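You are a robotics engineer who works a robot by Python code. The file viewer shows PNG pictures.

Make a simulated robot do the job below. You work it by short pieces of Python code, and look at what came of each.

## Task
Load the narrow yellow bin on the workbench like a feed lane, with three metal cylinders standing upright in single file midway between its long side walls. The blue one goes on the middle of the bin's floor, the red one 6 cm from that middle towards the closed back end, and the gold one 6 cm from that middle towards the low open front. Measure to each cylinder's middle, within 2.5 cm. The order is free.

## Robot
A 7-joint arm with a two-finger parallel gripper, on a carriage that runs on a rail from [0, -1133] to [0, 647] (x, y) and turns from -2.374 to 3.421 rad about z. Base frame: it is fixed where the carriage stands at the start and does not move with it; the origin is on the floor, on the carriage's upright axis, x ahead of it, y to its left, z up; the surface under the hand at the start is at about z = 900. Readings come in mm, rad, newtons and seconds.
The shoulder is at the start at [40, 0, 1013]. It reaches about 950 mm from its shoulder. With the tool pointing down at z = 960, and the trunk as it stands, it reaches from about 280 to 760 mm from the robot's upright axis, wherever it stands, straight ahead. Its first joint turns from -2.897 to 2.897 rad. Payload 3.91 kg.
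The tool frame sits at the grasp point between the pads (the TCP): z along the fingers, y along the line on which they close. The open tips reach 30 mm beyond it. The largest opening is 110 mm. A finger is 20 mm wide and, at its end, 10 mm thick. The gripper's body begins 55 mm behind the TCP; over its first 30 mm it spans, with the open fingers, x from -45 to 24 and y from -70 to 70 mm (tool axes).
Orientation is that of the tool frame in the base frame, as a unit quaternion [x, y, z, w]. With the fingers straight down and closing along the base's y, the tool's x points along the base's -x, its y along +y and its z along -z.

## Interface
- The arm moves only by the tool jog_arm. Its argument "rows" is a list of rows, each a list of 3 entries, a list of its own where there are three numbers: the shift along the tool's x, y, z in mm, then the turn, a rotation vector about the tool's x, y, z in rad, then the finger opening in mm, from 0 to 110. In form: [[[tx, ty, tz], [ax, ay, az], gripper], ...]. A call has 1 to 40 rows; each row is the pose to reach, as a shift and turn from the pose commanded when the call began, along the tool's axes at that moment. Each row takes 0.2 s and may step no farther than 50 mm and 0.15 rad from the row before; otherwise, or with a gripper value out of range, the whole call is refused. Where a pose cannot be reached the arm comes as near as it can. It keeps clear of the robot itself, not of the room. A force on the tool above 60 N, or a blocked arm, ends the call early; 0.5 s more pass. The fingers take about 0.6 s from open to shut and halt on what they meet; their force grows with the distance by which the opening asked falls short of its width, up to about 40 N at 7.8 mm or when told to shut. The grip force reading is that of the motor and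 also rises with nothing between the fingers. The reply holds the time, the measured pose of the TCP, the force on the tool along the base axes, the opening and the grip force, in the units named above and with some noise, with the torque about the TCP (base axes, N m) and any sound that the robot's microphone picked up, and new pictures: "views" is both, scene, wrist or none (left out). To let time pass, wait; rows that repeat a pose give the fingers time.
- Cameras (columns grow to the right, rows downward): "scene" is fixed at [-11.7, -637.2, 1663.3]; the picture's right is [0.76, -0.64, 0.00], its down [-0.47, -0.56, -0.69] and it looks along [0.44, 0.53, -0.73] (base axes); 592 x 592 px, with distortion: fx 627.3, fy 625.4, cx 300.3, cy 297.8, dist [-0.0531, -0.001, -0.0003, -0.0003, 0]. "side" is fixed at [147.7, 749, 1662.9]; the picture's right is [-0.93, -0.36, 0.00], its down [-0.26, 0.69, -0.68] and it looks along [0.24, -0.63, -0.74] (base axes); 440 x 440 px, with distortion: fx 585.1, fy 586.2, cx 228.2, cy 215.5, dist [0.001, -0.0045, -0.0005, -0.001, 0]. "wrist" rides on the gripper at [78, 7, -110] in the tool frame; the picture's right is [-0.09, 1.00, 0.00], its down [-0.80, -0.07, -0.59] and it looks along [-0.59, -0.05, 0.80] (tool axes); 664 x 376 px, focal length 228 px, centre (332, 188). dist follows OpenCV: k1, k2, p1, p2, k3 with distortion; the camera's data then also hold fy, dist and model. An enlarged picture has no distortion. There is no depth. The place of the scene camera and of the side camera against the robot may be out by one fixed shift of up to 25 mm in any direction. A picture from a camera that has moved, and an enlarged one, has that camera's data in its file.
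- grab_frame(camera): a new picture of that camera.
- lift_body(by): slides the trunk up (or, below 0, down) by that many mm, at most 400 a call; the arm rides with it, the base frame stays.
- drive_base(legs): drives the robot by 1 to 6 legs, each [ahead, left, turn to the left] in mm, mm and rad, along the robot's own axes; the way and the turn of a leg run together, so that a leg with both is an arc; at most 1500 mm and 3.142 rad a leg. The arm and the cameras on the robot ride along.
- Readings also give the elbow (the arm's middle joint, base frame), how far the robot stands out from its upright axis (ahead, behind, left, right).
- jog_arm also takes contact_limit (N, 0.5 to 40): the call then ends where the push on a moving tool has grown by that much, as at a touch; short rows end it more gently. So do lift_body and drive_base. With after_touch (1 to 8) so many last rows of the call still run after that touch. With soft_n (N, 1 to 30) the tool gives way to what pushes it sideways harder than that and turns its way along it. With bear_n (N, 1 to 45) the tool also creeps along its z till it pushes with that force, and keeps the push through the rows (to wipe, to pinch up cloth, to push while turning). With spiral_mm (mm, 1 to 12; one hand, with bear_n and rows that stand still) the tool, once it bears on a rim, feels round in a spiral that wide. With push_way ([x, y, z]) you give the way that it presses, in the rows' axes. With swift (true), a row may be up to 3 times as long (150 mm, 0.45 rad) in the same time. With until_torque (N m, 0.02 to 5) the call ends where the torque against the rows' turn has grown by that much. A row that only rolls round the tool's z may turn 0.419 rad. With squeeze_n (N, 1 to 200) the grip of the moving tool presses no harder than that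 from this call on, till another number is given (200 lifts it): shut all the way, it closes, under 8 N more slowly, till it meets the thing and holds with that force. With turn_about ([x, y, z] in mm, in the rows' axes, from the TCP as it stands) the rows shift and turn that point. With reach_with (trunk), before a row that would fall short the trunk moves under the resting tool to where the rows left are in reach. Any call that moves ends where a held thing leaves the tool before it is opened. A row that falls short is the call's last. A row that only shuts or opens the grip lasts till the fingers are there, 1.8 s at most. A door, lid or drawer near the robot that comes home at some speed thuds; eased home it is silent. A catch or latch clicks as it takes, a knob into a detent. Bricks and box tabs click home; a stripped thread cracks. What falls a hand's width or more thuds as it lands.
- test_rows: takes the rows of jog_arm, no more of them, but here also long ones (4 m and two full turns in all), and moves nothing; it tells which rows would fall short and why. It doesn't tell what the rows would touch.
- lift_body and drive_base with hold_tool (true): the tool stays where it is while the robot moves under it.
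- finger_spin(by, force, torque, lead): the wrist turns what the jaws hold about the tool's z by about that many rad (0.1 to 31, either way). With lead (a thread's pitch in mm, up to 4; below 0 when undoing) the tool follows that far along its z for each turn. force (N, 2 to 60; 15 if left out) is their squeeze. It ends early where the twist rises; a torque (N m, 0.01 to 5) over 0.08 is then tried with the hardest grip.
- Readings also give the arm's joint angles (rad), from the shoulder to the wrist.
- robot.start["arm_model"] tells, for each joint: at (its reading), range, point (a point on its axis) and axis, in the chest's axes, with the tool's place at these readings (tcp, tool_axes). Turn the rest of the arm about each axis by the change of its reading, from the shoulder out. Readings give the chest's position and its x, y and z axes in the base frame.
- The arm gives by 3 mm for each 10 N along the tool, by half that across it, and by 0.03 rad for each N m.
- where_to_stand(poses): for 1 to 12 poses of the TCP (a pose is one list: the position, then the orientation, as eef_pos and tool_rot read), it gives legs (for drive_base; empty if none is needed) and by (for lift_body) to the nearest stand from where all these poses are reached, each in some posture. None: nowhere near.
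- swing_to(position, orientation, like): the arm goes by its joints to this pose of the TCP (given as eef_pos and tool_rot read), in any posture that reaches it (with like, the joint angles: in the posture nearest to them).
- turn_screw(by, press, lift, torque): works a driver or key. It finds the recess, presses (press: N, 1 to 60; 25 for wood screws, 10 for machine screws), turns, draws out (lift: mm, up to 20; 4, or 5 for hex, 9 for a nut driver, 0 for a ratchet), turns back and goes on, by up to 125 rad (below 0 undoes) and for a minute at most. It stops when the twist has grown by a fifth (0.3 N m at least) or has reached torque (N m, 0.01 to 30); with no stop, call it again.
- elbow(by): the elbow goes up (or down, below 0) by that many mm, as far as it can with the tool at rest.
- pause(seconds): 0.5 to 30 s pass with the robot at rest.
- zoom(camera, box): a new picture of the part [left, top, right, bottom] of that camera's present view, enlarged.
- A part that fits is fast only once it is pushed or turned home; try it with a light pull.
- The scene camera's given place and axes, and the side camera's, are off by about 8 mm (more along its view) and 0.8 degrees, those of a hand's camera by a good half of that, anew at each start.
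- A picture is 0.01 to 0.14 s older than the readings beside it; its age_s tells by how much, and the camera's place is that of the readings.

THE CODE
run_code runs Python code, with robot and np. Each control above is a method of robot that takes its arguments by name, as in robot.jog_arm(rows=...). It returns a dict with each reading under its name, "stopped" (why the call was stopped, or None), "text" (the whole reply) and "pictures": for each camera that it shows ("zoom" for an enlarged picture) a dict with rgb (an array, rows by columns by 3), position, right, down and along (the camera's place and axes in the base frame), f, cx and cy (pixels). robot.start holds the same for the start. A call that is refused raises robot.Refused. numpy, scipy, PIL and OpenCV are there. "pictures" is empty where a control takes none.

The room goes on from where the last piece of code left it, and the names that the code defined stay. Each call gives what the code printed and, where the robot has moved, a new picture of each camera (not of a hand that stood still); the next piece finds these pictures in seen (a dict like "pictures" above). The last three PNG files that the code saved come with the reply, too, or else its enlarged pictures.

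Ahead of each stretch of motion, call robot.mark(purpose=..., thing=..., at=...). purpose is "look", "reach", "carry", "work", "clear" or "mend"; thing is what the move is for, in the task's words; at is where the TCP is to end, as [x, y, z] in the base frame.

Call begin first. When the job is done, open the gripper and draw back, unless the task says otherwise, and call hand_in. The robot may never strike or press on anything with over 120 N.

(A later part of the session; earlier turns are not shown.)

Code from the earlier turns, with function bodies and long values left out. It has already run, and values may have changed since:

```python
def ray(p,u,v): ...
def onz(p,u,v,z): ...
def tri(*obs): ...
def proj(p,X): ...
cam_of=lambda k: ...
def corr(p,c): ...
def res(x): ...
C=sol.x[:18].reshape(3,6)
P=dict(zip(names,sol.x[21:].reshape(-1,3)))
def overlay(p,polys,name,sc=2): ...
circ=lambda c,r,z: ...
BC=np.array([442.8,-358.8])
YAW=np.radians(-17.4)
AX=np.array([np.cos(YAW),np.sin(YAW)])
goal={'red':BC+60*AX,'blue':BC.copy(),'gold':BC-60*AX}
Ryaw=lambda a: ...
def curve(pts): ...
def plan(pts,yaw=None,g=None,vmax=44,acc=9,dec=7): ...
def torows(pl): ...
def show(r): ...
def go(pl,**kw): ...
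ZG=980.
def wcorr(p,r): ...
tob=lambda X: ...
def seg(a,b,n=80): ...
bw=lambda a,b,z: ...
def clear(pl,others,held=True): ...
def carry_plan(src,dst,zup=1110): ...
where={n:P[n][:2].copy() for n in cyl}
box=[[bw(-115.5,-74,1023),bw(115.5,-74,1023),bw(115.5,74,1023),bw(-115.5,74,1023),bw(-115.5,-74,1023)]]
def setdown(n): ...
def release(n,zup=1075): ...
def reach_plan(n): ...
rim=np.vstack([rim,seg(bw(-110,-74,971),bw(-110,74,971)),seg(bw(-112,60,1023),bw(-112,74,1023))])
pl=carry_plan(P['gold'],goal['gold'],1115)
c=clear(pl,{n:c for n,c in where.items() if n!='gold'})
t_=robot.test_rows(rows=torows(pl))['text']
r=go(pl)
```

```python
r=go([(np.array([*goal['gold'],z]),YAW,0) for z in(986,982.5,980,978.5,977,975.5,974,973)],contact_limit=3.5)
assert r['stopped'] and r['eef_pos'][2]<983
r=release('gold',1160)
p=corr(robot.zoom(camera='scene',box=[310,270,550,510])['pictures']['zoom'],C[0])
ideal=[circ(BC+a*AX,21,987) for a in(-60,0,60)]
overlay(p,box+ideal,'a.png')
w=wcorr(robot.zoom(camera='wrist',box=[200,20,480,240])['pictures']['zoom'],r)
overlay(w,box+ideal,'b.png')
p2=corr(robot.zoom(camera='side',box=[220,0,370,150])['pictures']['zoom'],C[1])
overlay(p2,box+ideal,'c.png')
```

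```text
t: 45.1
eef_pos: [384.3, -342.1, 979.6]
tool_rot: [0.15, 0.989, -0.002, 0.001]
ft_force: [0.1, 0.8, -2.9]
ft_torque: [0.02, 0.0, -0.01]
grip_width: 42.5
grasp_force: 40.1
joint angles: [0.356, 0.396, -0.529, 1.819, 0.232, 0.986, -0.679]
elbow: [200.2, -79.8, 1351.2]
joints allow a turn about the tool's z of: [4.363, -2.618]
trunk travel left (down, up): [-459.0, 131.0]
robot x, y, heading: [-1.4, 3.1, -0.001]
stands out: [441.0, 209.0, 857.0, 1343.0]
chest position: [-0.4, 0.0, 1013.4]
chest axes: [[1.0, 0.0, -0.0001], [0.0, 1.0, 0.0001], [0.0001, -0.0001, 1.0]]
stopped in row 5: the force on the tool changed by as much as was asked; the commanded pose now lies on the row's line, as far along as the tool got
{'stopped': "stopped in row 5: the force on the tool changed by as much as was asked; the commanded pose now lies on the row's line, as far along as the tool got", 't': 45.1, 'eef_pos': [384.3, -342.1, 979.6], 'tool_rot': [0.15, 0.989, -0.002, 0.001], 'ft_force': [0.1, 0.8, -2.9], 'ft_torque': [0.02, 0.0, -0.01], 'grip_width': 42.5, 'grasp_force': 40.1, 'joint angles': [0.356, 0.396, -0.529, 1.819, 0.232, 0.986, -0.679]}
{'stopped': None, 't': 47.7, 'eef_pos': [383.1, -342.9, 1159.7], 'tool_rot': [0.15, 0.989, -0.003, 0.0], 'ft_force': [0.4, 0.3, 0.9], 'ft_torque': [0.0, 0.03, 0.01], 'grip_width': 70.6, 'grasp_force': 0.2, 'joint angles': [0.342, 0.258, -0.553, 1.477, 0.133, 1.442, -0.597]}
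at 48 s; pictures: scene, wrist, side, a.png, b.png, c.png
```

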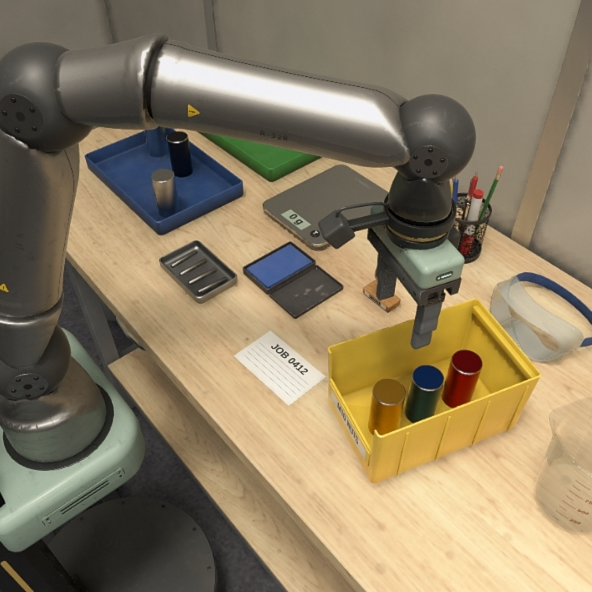

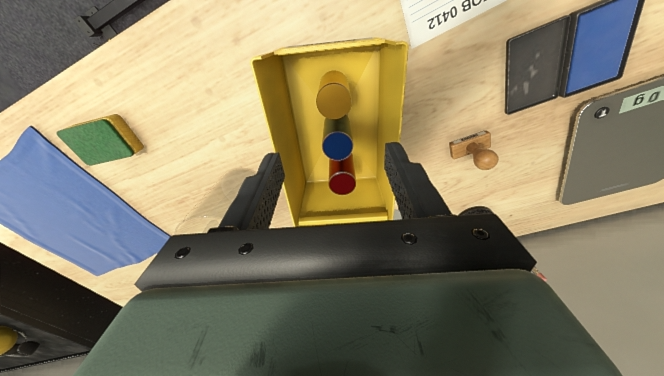

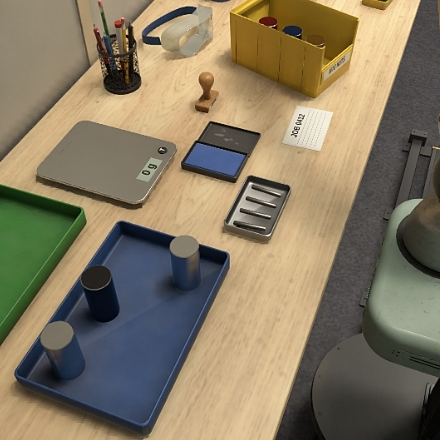

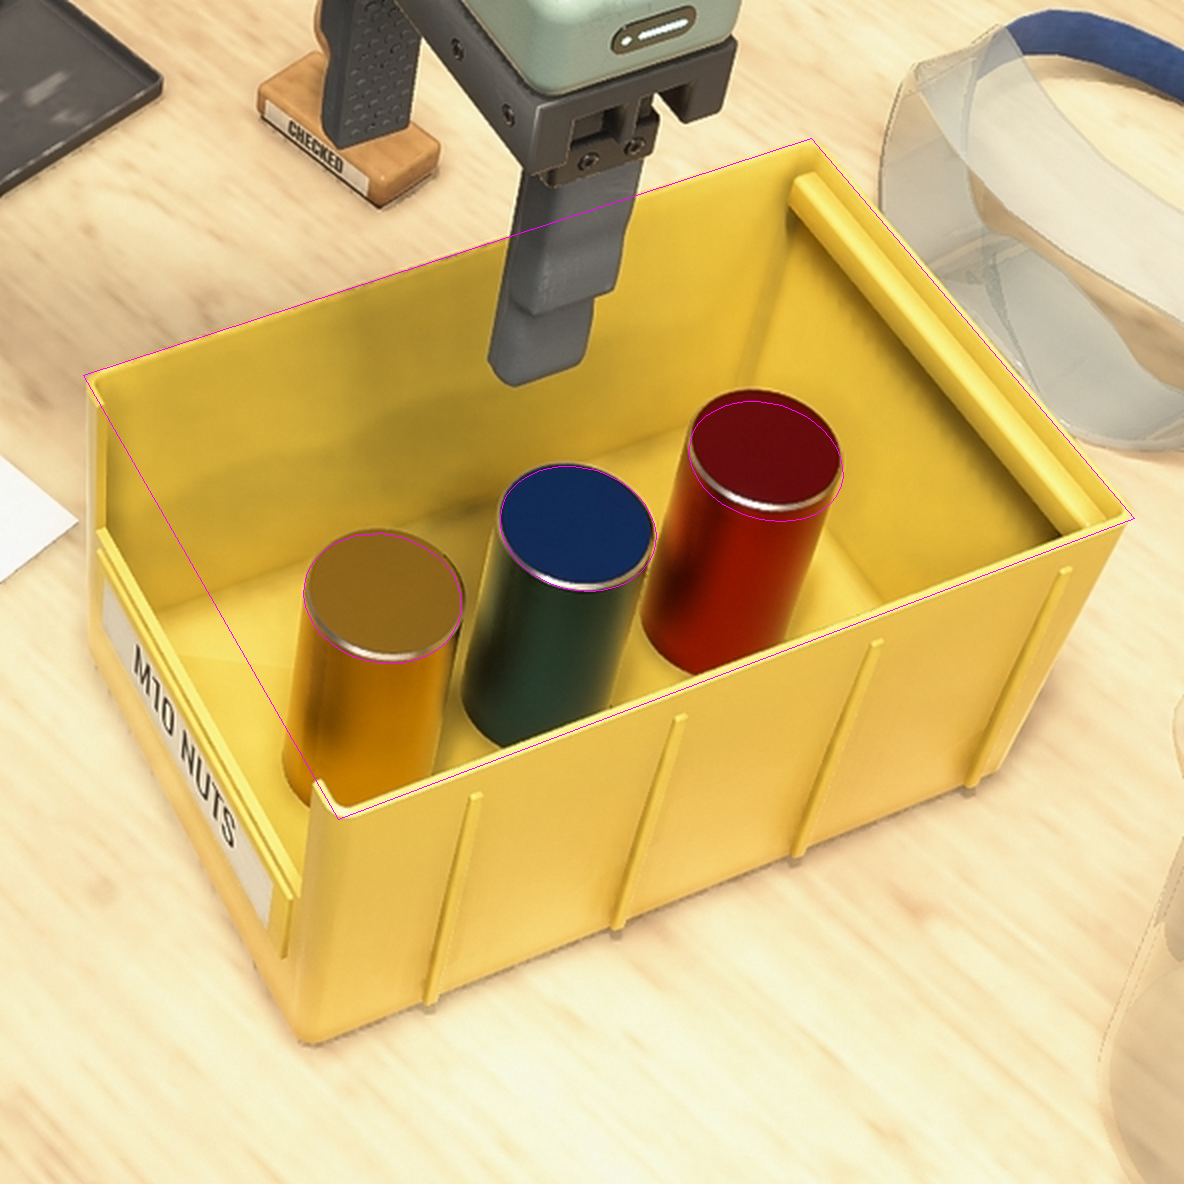

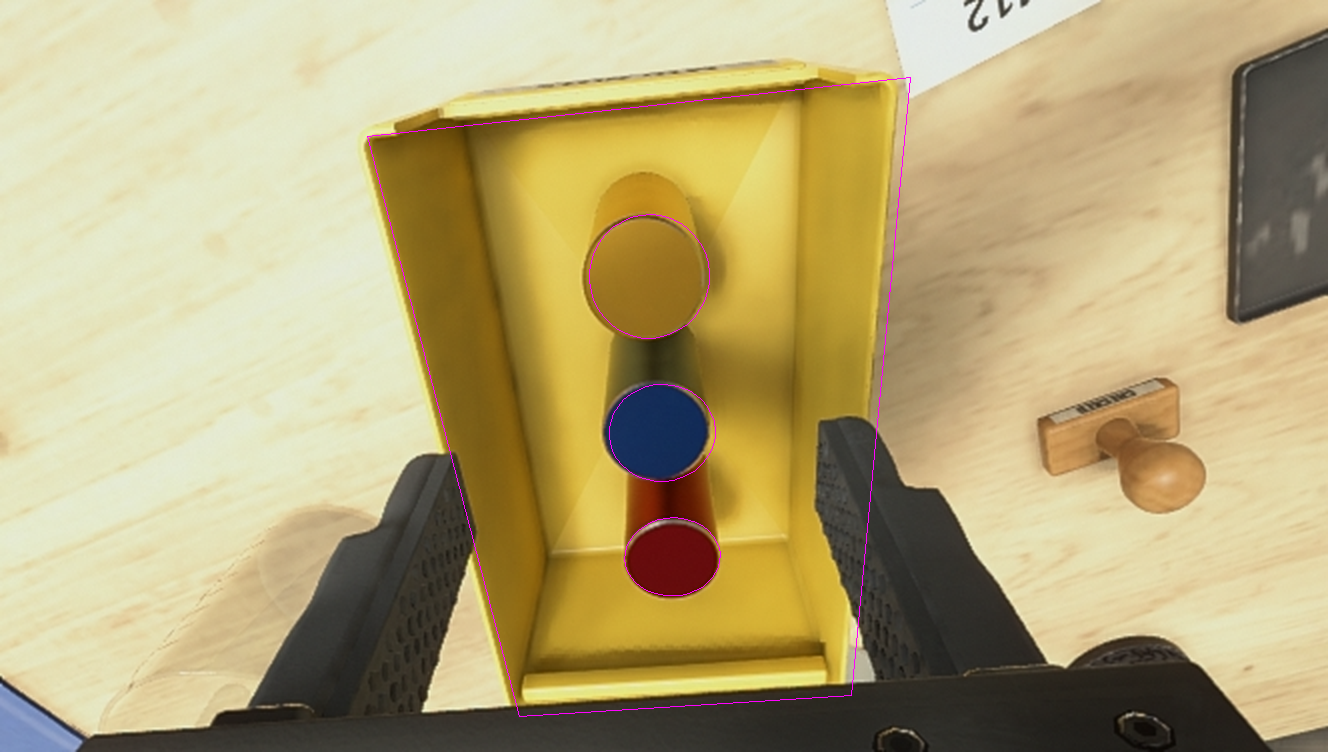

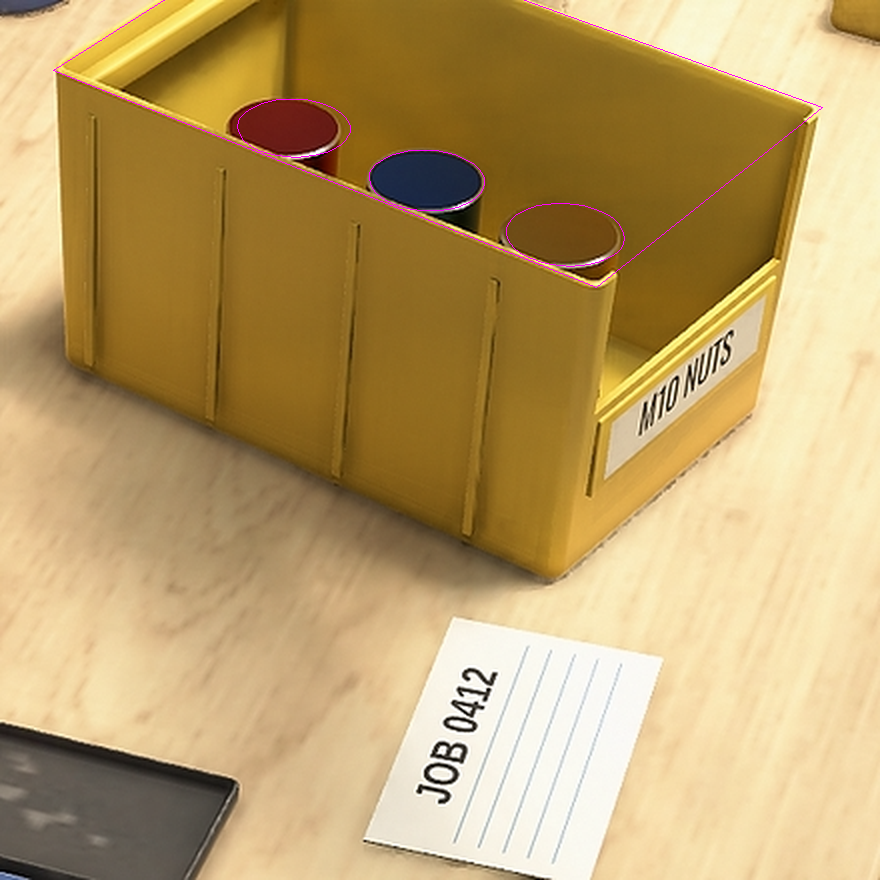

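Request:
hand_in()

```text
Handed in.
```

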